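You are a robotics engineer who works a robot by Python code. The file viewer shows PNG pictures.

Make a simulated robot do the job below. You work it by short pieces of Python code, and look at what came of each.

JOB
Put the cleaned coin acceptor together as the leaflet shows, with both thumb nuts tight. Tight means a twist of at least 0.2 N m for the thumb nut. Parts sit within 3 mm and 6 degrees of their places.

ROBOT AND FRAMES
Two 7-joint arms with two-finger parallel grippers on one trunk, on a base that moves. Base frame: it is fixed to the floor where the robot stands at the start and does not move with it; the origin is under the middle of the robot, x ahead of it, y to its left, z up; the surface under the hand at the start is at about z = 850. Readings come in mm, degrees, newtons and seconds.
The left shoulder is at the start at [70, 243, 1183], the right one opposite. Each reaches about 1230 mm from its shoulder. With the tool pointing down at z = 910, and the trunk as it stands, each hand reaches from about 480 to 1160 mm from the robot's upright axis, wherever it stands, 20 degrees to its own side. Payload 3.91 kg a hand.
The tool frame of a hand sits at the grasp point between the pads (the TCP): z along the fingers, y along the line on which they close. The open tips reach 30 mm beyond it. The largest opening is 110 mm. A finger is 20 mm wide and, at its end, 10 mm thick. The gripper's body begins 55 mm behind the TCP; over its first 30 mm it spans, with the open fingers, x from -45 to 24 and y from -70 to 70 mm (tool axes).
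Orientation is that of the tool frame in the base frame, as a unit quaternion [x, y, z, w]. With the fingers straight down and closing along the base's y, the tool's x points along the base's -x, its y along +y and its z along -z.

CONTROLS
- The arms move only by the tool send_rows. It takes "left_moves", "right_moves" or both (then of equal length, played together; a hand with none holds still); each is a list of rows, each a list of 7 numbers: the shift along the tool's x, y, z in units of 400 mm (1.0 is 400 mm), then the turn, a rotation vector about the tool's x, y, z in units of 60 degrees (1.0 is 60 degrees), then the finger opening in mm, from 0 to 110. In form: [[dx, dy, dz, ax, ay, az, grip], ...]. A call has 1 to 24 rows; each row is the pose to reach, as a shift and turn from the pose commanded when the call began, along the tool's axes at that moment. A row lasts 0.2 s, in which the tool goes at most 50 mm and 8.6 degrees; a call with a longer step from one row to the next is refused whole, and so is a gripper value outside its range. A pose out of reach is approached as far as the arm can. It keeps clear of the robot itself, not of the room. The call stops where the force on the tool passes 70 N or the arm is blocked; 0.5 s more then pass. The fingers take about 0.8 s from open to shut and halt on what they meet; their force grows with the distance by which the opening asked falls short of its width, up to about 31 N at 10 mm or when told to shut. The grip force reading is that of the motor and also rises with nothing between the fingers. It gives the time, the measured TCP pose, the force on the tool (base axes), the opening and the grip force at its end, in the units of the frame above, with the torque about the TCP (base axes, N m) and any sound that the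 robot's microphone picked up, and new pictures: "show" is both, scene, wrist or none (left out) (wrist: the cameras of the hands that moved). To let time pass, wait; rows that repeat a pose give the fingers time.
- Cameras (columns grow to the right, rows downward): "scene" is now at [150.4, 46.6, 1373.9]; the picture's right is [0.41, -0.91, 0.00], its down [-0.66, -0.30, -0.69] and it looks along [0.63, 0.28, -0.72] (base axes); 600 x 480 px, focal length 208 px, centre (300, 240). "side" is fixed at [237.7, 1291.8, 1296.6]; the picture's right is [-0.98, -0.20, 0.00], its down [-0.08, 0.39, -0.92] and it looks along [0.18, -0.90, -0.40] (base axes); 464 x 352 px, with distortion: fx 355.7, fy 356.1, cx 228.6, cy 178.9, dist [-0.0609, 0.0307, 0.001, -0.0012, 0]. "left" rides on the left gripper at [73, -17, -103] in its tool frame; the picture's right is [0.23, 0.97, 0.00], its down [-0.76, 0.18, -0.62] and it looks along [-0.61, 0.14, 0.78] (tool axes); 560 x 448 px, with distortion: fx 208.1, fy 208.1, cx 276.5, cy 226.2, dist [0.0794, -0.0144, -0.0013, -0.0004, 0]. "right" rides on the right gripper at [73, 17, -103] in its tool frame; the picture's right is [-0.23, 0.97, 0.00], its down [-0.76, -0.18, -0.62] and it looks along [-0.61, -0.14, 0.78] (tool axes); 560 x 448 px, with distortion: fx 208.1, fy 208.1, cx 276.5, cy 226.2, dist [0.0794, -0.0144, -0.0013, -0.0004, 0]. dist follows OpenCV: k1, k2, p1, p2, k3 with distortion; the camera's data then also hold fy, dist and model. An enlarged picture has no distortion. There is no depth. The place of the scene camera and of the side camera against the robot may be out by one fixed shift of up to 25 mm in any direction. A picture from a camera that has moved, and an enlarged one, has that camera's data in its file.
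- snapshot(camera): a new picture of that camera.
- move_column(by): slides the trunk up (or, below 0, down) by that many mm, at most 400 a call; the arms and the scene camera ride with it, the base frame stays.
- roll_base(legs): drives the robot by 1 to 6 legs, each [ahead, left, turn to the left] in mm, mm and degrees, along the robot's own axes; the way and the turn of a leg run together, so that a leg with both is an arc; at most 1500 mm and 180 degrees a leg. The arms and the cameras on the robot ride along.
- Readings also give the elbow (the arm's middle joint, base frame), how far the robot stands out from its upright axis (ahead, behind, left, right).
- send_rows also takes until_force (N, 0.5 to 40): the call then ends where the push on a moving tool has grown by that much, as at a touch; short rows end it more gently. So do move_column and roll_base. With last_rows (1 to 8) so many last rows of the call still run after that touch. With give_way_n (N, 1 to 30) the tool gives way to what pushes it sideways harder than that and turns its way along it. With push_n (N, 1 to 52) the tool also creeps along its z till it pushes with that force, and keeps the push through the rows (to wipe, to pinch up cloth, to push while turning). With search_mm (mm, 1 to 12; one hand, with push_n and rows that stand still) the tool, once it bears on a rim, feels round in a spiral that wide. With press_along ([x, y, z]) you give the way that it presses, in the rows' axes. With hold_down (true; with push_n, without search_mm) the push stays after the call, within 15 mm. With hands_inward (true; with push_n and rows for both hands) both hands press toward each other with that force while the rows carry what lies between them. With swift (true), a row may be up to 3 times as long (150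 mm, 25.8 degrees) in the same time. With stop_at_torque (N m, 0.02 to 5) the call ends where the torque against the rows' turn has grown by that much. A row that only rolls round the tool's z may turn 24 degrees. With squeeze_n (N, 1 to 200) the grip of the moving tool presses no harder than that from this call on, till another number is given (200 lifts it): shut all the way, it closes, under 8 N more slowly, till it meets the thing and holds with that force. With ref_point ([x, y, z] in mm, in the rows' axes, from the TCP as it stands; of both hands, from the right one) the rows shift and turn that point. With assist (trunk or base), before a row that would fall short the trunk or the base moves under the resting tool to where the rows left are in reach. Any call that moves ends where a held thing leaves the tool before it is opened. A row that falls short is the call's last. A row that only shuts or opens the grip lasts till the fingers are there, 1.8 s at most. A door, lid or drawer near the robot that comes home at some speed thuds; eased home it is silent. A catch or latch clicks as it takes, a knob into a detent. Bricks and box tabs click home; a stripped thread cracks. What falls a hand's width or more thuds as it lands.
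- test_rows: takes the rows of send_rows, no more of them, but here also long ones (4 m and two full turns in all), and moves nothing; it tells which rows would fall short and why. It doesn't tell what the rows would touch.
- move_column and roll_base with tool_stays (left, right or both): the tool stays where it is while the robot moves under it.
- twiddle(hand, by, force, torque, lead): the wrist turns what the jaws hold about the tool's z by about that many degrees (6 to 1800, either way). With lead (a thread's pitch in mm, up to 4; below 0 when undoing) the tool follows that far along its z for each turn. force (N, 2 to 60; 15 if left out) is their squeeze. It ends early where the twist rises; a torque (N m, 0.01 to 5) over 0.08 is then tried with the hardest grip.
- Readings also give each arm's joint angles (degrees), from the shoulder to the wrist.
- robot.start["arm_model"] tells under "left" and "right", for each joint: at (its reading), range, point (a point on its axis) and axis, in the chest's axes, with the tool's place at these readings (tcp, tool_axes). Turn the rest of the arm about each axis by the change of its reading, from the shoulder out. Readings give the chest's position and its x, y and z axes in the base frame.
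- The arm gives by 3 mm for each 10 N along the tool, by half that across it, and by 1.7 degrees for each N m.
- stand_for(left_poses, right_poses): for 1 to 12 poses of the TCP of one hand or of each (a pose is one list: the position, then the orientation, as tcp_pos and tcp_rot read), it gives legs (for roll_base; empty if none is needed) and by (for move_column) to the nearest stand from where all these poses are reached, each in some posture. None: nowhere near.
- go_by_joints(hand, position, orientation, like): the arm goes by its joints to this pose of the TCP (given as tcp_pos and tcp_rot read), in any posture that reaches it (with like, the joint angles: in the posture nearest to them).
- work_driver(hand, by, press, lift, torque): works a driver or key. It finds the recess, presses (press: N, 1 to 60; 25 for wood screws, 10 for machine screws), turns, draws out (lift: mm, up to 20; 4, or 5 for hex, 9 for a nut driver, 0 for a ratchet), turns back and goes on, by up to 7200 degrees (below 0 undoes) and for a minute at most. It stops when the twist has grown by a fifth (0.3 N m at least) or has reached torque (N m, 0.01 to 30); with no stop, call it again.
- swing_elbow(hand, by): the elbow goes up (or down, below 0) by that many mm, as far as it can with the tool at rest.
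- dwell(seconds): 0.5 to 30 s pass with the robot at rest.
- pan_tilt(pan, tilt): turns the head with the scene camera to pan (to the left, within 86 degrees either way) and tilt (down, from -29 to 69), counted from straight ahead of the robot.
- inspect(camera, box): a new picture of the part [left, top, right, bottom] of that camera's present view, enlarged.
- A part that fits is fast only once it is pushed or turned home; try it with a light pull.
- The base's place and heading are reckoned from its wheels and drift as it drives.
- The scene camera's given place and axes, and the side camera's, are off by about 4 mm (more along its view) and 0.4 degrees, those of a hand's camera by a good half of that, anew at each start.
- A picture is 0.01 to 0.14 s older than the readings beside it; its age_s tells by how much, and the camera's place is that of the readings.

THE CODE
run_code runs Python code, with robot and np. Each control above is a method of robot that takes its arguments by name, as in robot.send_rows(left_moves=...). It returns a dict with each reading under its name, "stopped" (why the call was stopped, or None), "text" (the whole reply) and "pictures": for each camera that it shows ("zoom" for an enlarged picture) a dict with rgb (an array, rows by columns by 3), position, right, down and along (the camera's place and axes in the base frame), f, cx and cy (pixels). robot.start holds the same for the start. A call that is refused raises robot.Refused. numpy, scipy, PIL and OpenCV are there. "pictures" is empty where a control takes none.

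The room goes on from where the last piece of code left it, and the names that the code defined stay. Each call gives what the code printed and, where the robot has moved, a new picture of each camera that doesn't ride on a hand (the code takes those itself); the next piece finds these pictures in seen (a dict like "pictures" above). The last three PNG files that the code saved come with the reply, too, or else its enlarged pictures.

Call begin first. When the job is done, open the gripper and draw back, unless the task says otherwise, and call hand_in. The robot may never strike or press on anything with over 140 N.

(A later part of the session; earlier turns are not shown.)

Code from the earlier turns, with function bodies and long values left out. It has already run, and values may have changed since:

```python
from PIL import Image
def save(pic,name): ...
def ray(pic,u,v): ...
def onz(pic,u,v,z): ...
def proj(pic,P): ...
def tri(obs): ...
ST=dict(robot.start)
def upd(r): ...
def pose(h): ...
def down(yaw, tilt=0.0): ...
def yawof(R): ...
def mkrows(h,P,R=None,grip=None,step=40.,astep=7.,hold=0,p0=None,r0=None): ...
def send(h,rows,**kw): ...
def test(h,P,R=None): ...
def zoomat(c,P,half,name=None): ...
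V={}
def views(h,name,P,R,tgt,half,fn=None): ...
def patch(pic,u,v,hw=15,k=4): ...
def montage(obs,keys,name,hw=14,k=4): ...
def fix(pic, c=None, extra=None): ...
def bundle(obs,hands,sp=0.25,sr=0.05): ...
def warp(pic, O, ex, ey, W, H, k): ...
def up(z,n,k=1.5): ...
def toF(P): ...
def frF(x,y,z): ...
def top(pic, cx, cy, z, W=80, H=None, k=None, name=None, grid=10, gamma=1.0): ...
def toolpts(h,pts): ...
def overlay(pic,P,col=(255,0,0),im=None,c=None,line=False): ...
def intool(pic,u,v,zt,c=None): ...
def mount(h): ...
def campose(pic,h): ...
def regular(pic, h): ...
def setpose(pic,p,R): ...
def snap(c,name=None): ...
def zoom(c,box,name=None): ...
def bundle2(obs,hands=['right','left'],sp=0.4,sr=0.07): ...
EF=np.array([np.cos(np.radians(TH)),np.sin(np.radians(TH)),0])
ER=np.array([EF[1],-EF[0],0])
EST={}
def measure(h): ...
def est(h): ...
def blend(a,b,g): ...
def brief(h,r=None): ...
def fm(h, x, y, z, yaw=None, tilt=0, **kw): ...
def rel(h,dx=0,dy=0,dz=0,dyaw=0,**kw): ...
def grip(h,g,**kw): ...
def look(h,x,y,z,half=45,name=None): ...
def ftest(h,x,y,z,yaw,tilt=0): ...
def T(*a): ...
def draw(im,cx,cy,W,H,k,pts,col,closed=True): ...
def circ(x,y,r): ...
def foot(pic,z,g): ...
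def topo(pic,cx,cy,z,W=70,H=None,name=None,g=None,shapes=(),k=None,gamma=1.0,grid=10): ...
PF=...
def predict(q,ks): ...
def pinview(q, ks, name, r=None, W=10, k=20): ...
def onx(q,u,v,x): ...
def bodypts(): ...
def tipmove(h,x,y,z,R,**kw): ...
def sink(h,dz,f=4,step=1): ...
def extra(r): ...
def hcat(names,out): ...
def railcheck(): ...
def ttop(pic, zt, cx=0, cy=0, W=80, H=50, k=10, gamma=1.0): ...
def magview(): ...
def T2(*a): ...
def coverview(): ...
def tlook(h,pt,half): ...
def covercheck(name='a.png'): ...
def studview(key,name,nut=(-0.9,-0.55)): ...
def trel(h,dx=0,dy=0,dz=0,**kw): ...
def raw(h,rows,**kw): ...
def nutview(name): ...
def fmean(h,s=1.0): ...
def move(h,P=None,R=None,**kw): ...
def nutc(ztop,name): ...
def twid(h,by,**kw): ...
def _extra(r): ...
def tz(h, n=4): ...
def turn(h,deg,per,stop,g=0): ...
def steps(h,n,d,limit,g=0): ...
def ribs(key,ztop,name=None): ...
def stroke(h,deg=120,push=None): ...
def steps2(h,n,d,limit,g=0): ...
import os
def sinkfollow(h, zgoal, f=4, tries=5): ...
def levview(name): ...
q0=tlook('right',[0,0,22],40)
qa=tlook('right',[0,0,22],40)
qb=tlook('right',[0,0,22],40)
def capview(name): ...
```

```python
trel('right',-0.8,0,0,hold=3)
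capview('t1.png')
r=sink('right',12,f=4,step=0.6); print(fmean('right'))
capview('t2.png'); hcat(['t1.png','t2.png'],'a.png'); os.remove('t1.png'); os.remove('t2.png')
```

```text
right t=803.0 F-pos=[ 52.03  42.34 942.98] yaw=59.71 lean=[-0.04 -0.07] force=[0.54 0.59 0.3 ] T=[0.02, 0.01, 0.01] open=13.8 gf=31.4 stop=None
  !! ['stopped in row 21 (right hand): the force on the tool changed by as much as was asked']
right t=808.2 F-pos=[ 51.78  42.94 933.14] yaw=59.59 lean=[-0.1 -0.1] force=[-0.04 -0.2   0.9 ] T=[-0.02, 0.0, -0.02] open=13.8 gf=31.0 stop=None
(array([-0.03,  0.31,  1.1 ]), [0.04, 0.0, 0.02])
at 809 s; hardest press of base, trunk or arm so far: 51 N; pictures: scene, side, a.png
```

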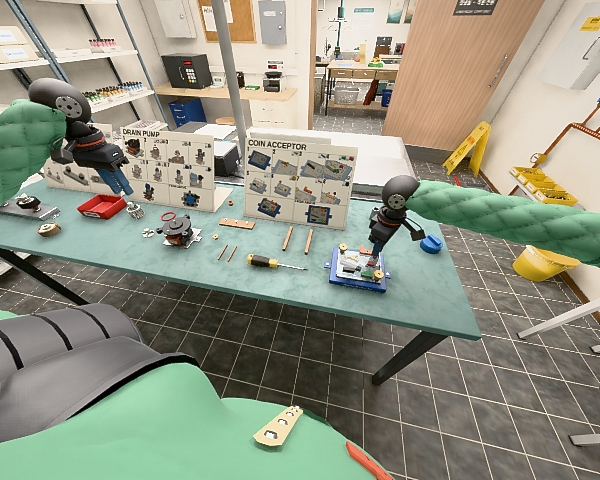

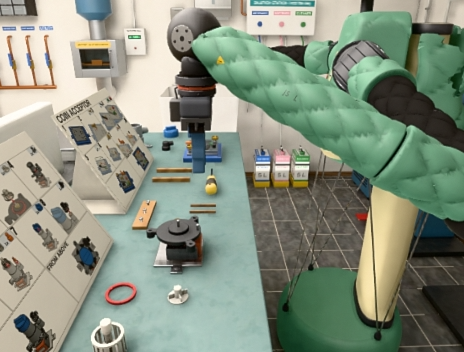

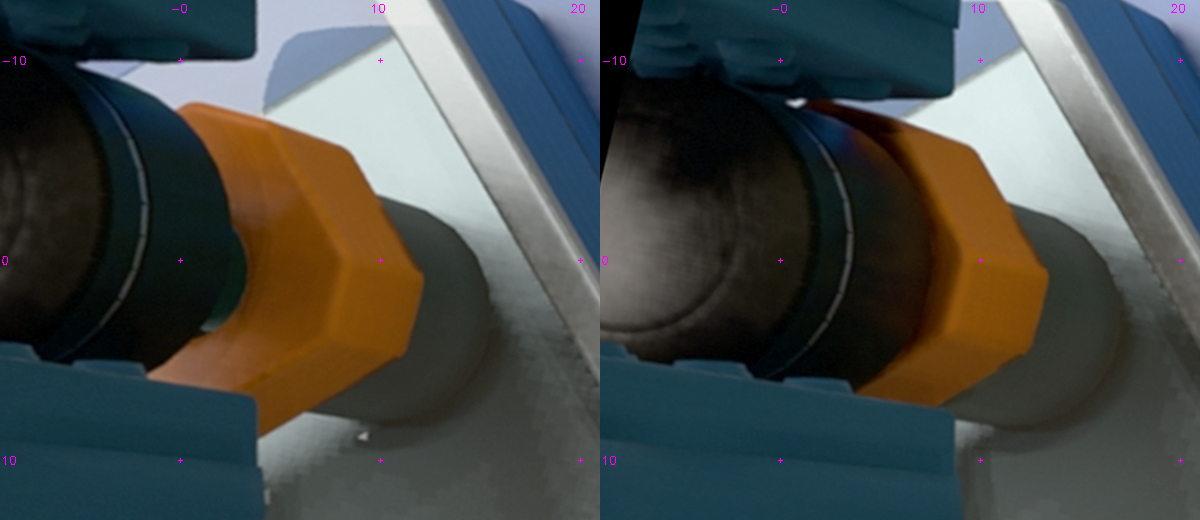

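```python
r=raw('right',[[0,0,0,0,0,0,0]]*10,push_n=15)
capview('t1.png')
print(fmean('right'))
for i in range(8):
    r=send('right',[[0,0,-0.8/400,0,0,0,0]]*2); F,_=fmean('right',0.5); print(i,F,ST['right_tcp_pos'][2],_extra(r))
    if F[2]<-2.5 or i>=7: break
EST['right']=measure('right'); brief('right')
capview('t2.png'); hcat(['t1.png','t2.png'],'a.png'); os.remove('t1.png'); os.remove('t2.png')
```

```text
right t=811.4 F-pos=[ 51.6   41.98 932.67] yaw=59.64 lean=[ 0.   -0.05] force=[ 3.14 -2.45 16.  ] T=[-0.08, 0.04, -0.02] open=13.8 gf=31.3 stop=None
  !! ['heard: snap']
(array([ 2.14, -3.25, 16.  ]), [-0.07, 0.06, -0.02])
0 [ 2.5  -3.02 13.2 ] 932.3 []
1 [ 1.23 -2.74 11.1 ] 932.2 []
2 [-1.18 -3.42  8.5 ] 932.3 []
3 [ 0.18 -1.48  5.8 ] 932.3 []
4 [ 1.56 -1.27  5.6 ] 932.3 []
5 [ 1.2 -1.5  3.8] 932.6 []
6 [ 0.91 -1.43  2.7 ] 933.0 []
7 [ 3.18 -1.33 -2.1 ] 933.0 []
right t=820.4 F-pos=[ 51.68  41.55 933.7 ] yaw=59.62 lean=[ 0.07 -0.21] force=[ 3.18 -1.33 -2.1 ] T=[-0.05, -0.02, -0.03] open=13.7 gf=31.2 stop=None
at 820 s; hardest press of base, trunk or arm so far: 51 N; pictures: scene, side, a.png
```

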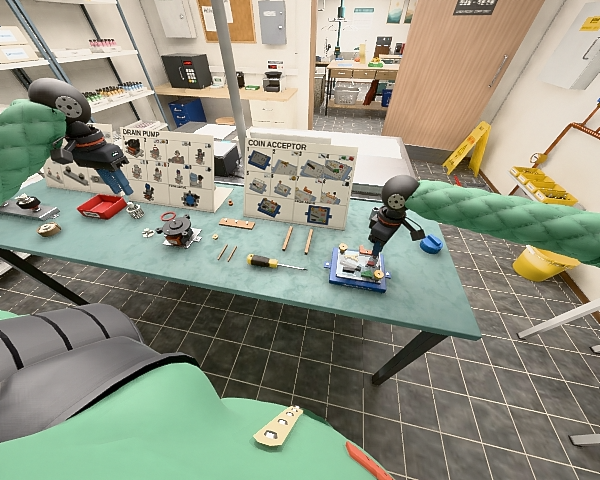

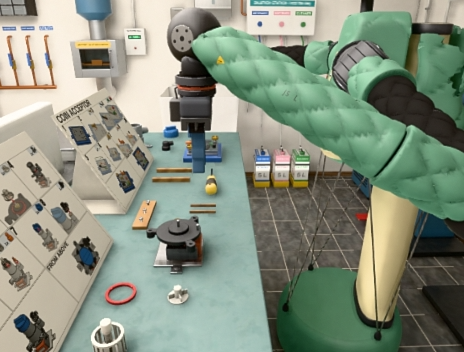

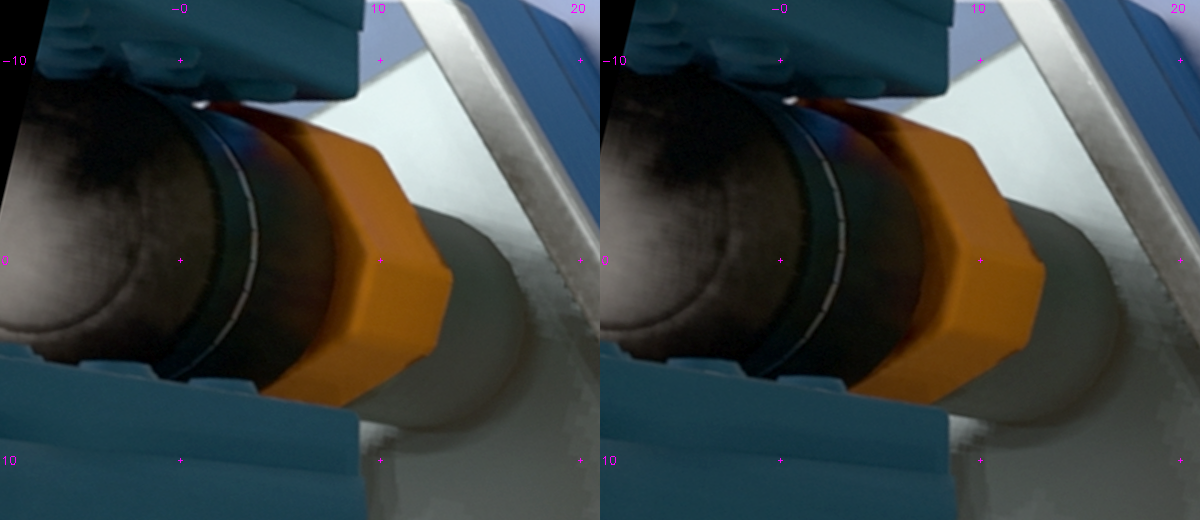

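```python
rel('right',0.3,-0.15,-0.6,hold=2); print(fmean('right'))
grip('right',24)
rel('right',0,0,30,step=5,quiet=True)
fm('right',0,10,1000,20,-15,grip=110,hold=3,quiet=True)
q=V['fin']=look('right',0,0,895,100)
ref=[[(25,1),(47,1),(47,15),(25,15)],[(7,-45),(40,-45),(40,-35),(33,-21),(7,-35)],[(-20,22),(-46,22)],circ(*PF['R1'][:2],2.75),circ(*PF['R2'][:2],2.75)]
a=topo(q,0,5,888.5,150,135,shapes=ref,k=4.5)
b=topo(q,0,5,901.3,150,135,shapes=[[(0,35),(60,35),(60,49),(11,49),(11,66),(0,66)]],k=4.5)
Image.fromarray(np.hstack([a,b])).save('a.png')
fm('right',0,-100,965,0,50,hold=3)
q=look('right',0,0,892,85); up(q,'b.png',2)
```

```text
right t=821.1 F-pos=[ 51.86  41.47 933.34] yaw=59.62 lean=[ 0.07 -0.21] force=[ 1.93 -1.46  1.  ] T=[-0.03, 0.0, -0.03] open=13.7 gf=30.8 stop=None
(array([ 2.22, -1.53,  0.3 ]), [-0.07, 0.03, -0.05])
right t=823.1 F-pos=[ 51.86  41.47 933.34] yaw=59.62 lean=[ 0.07 -0.21] force=[-1.    0.12  0.4 ] T=[-0.01, -0.01, 0.0] open=23.8 gf=0.1 stop=None
right t=829.3 F-pos=[  0.76 -84.66 969.14] yaw=2.53 lean=[-0.7 38.3] force=[ 0.18 -0.55  0.5 ] T=[0.02, 0.03, -0.02] open=109.8 gf=0.0 stop=None
  !! ['right hand out of reach, approached as far as the arm can: row 9 (row 9: joint 4 at its end (1 is at the shoulder)']
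at 829 s; hardest press of base, trunk or arm so far: 51 N; pictures: scene, side, a.png, b.png
```

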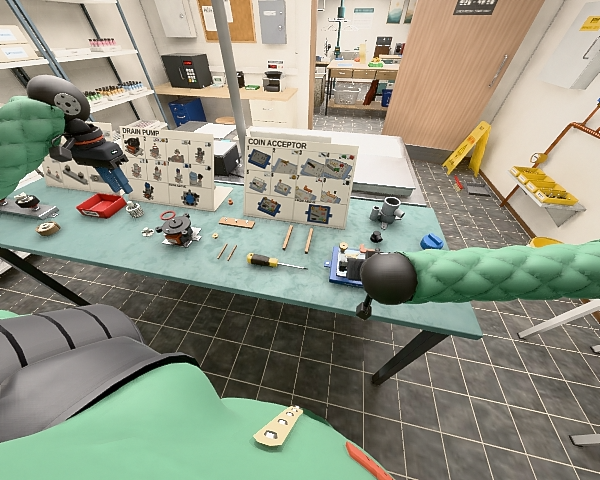

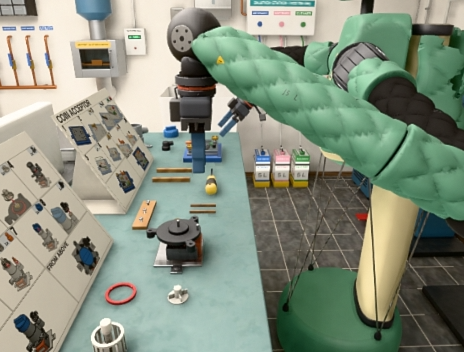

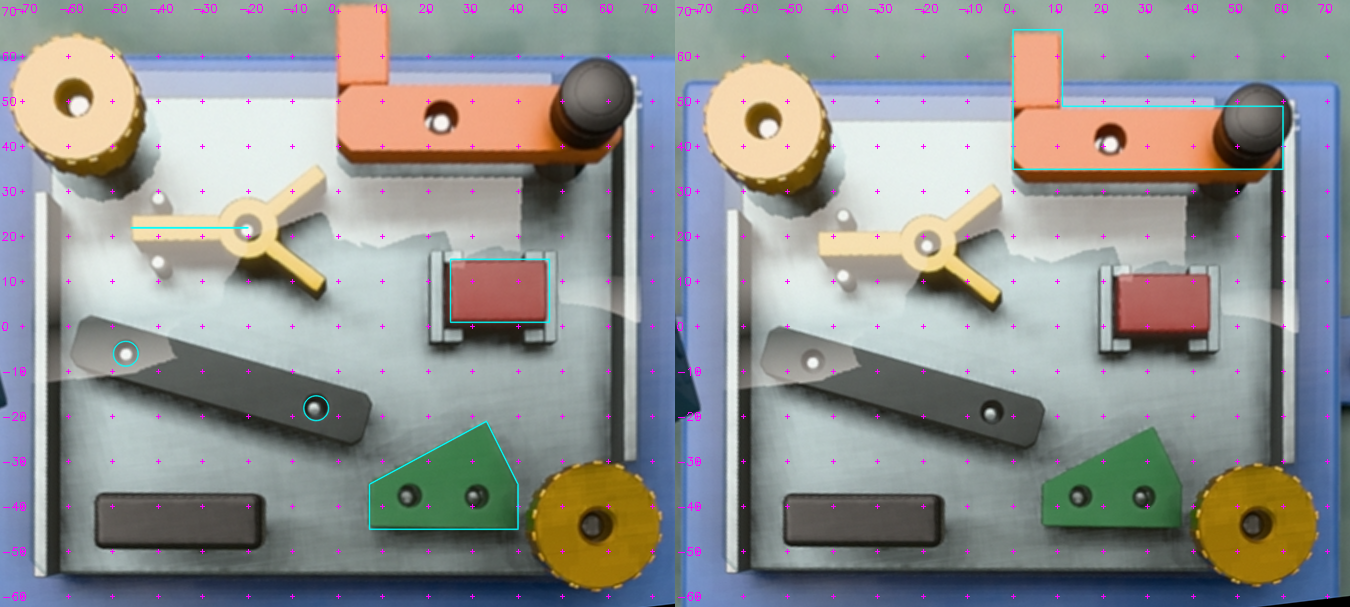

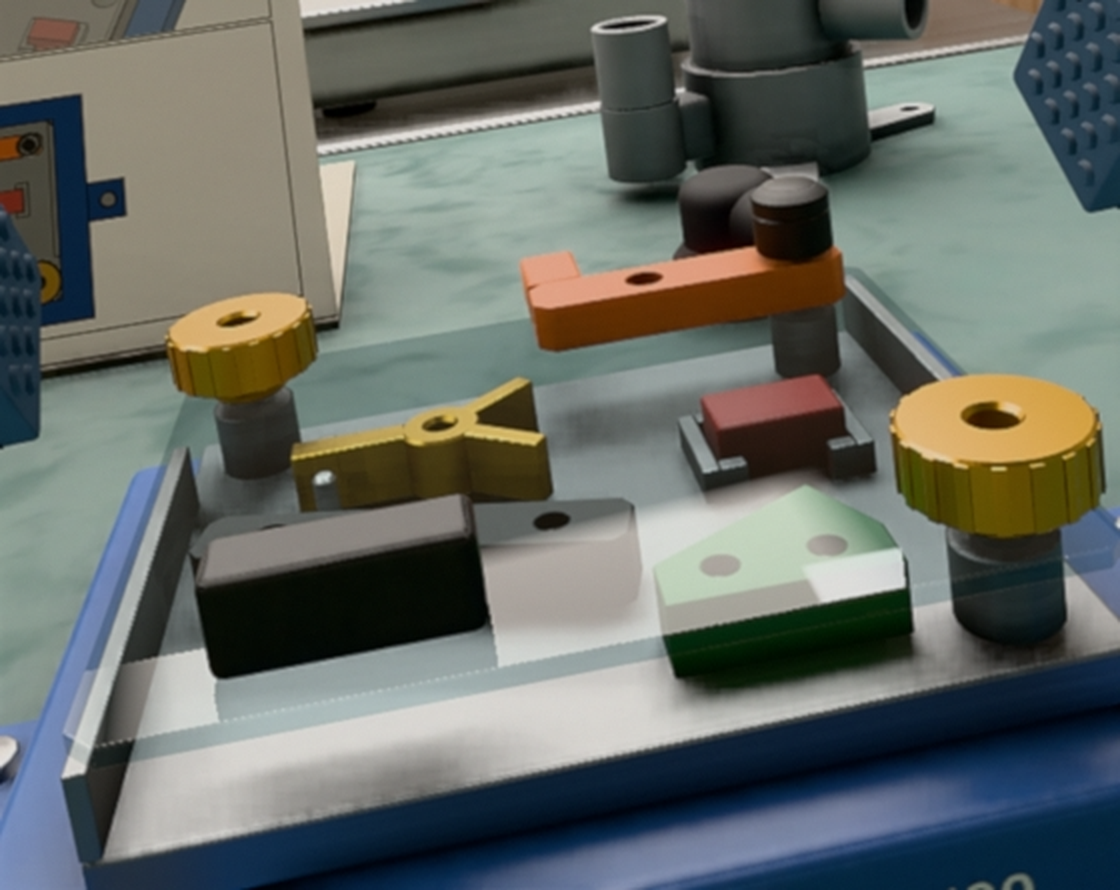

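```python
fm('right',0,-30,1010,20,0,grip=36,quiet=True)
fm('right',-54.1,43.8,965,90,quiet=True)
if ST['right_elbow'][2]<1180: upd(robot.swing_elbow(hand='right',by=1230-ST['right_elbow'][2])); EST['right']=measure('right')
fm('right',-54.1,43.8,942,90,step=8,hold=2,quiet=True)
fm('right',-54.1,43.8,926.5,90,step=3,hold=3,until_force=4)
print(ST['right_elbow'])
nutc(906,'a.png')
```

```text
right t=837.3 F-pos=[-54.66  43.71 926.6 ] yaw=89.92 lean=[ 0.03 -0.03] force=[-0.04  0.73  0.8 ] T=[0.03, 0.01, 0.0] open=35.6 gf=0.1 stop=None
[582.8, -407.3, 1165.1]
at 837 s; hardest press of base, trunk or arm so far: 51 N; pictures: scene, side, a.png
```

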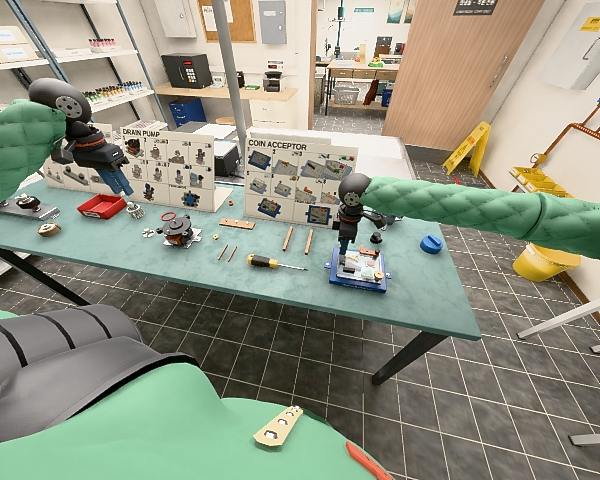

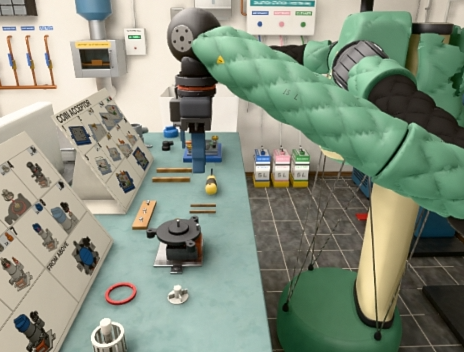

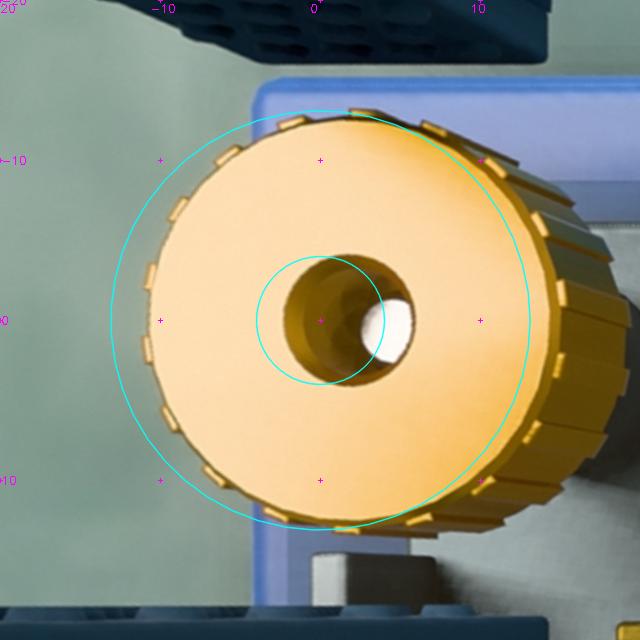

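```python
trel('right',1.5,0,0,hold=3)
grip('right',0,squeeze_n=200)
steps2('right',14,2,0.33)
grip('right',36)
rel('right',0,0,40,step=8)
```

```text
right t=838.2 F-pos=[-53.86  43.44 926.33] yaw=89.86 lean=[ 0.07 -0.04] force=[0.22 0.05 0.7 ] T=[0.01, -0.04, 0.0] open=35.6 gf=0.1 stop=None
right t=839.0 F-pos=[-53.86  43.44 926.33] yaw=89.86 lean=[ 0.07 -0.04] force=[-3.15  2.86  1.1 ] T=[0.0, 0.08, 0.02] open=25.0 gf=31.2 stop=None
2.0 yaw 88.0 Tz [0.13, 0.1] Fz -0.1 open 24.9 
4.0 yaw 86.2 Tz [0.1, 0.07] Fz 1.6 open 24.9 
6.0 yaw 84.3 Tz [0.03, 0.02] Fz 0.9 open 24.8 
8.0 yaw 82.1 Tz [0.05, 0.03] Fz 1.7 open 24.6 
10.0 yaw 80.1 Tz [-0.02, -0.04] Fz 0.3 open 24.4 
12.0 yaw 77.9 Tz [-0.07, -0.01] Fz 1.8 open 24.1 
14.0 yaw 76.2 Tz [-0.04, -0.07] Fz 2.0 open 23.7 
16.0 yaw 74.0 Tz [-0.13, -0.14] Fz 0.1 open 23.5 
18.0 yaw 72.2 Tz [0.08, 0.02] Fz 0.2 open 23.2 
20.0 yaw 70.2 Tz [0.24, 0.15] Fz -0.1 open 23.4 
22.0 yaw 68.5 Tz [0.32, 0.16] Fz 1.3 open 23.3 
24.0 yaw 66.6 Tz [0.39, 0.2] Fz 1.0 open 23.2 
right t=853.5 F-pos=[-53.84  43.29 925.66] yaw=66.43 lean=[0.15 0.41] force=[0.08 0.8  0.2 ] T=[0.0, 0.01, -0.01] open=36.3 gf=0.1 stop=None
right t=854.8 F-pos=[-53.43  43.19 965.99] yaw=66.22 lean=[0.04 0.26] force=[-0.88 -0.72  0.2 ] T=[0.04, 0.0, -0.01] open=36.3 gf=0.1 stop=None
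at 855 s; hardest press of base, trunk or arm so far: 51 N; pictures: scene, side
```

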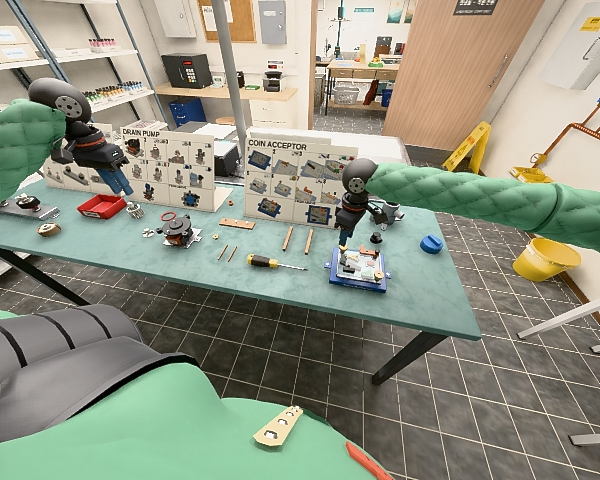

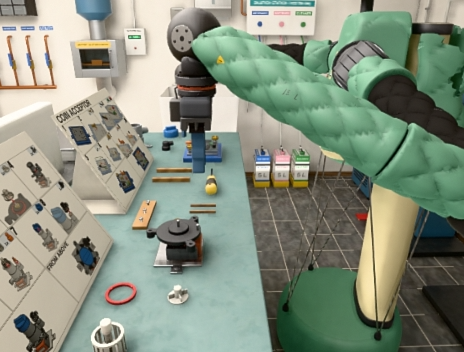

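```python
fm('right',0,10,1000,20,-15,grip=110,hold=3,quiet=True)
q=look('right',0,0,895,100); topo(q,0,5,888.5,150,135,shapes=ref,k=5,name='a.png')
fm('right',200,-40,1150,0,0,hold=2)
fm('left',-700,-40,1180,0,grip=110,hold=2)
s=snap('scene')
def plan(pic):
    return warp(pic,frF(-1000,320,852),ER,-EF,1350,480,0.9)
Image.fromarray(np.vstack([plan(robot.start['pictures']['scene']),plan(s)])).save('b.png')
```

```text
right t=859.2 F-pos=[ 199.05  -41.54 1147.47] yaw=-0.33 lean=[-0.35  0.14] force=[ 0.86  0.63 -0.8 ] T=[-0.01, -0.03, -0.03] open=109.6 gf=0.1 stop=None
left t=860.7 F-pos=[-700.94  -39.88 1179.73] yaw=0.08 lean=[0.01 0.2 ] force=[-0.25 -0.66  0.4 ] T=[0.02, -0.01, 0.0] open=110.1 gf=0.1 stop=None
at 861 s; hardest press of base, trunk or arm so far: 51 N; pictures: scene, side, a.png, b.png
```

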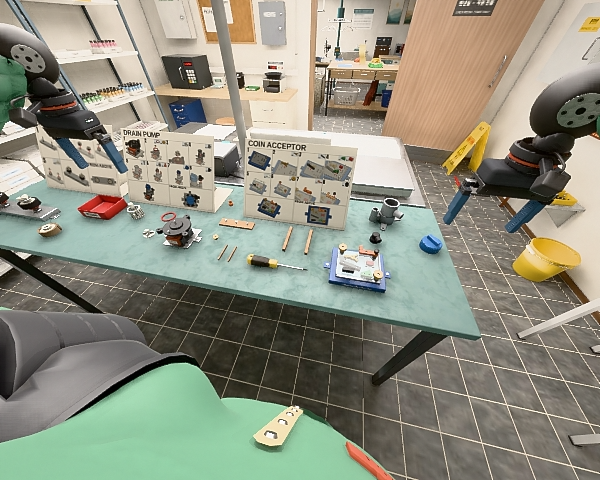

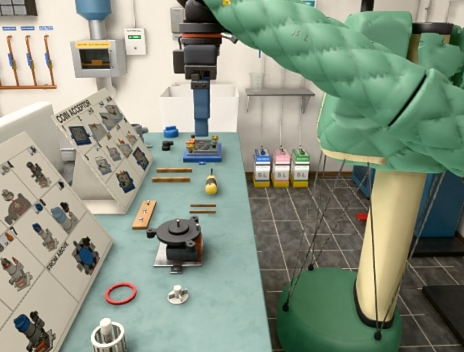

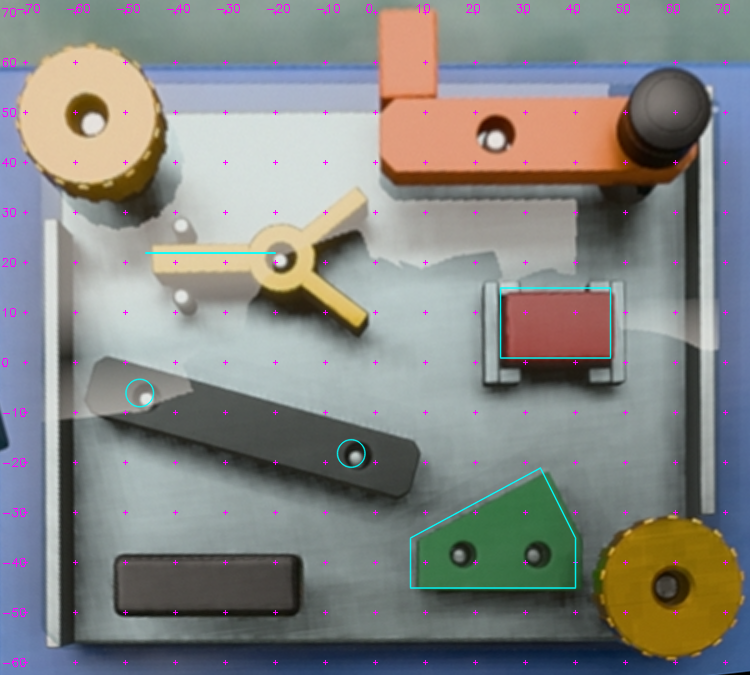

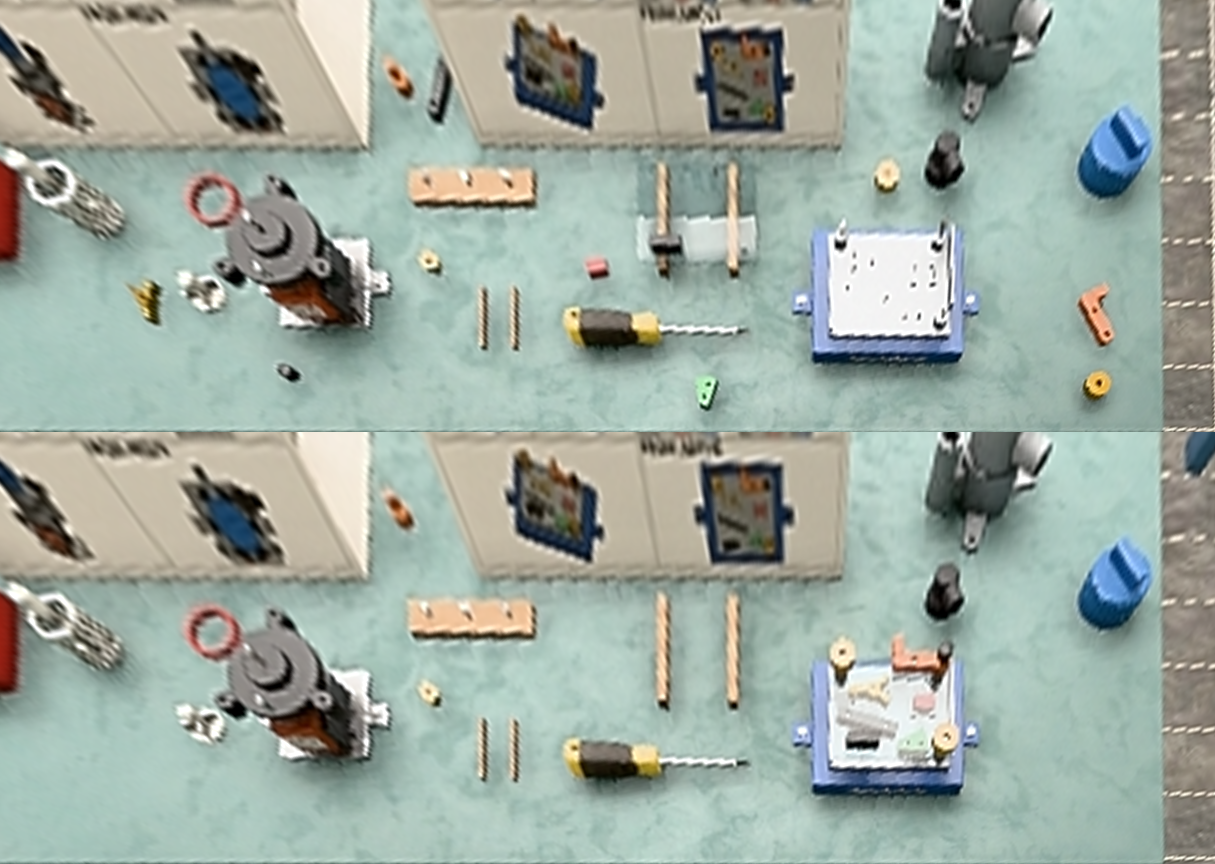

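Request:
hand_in()

```text
Handed in.
```

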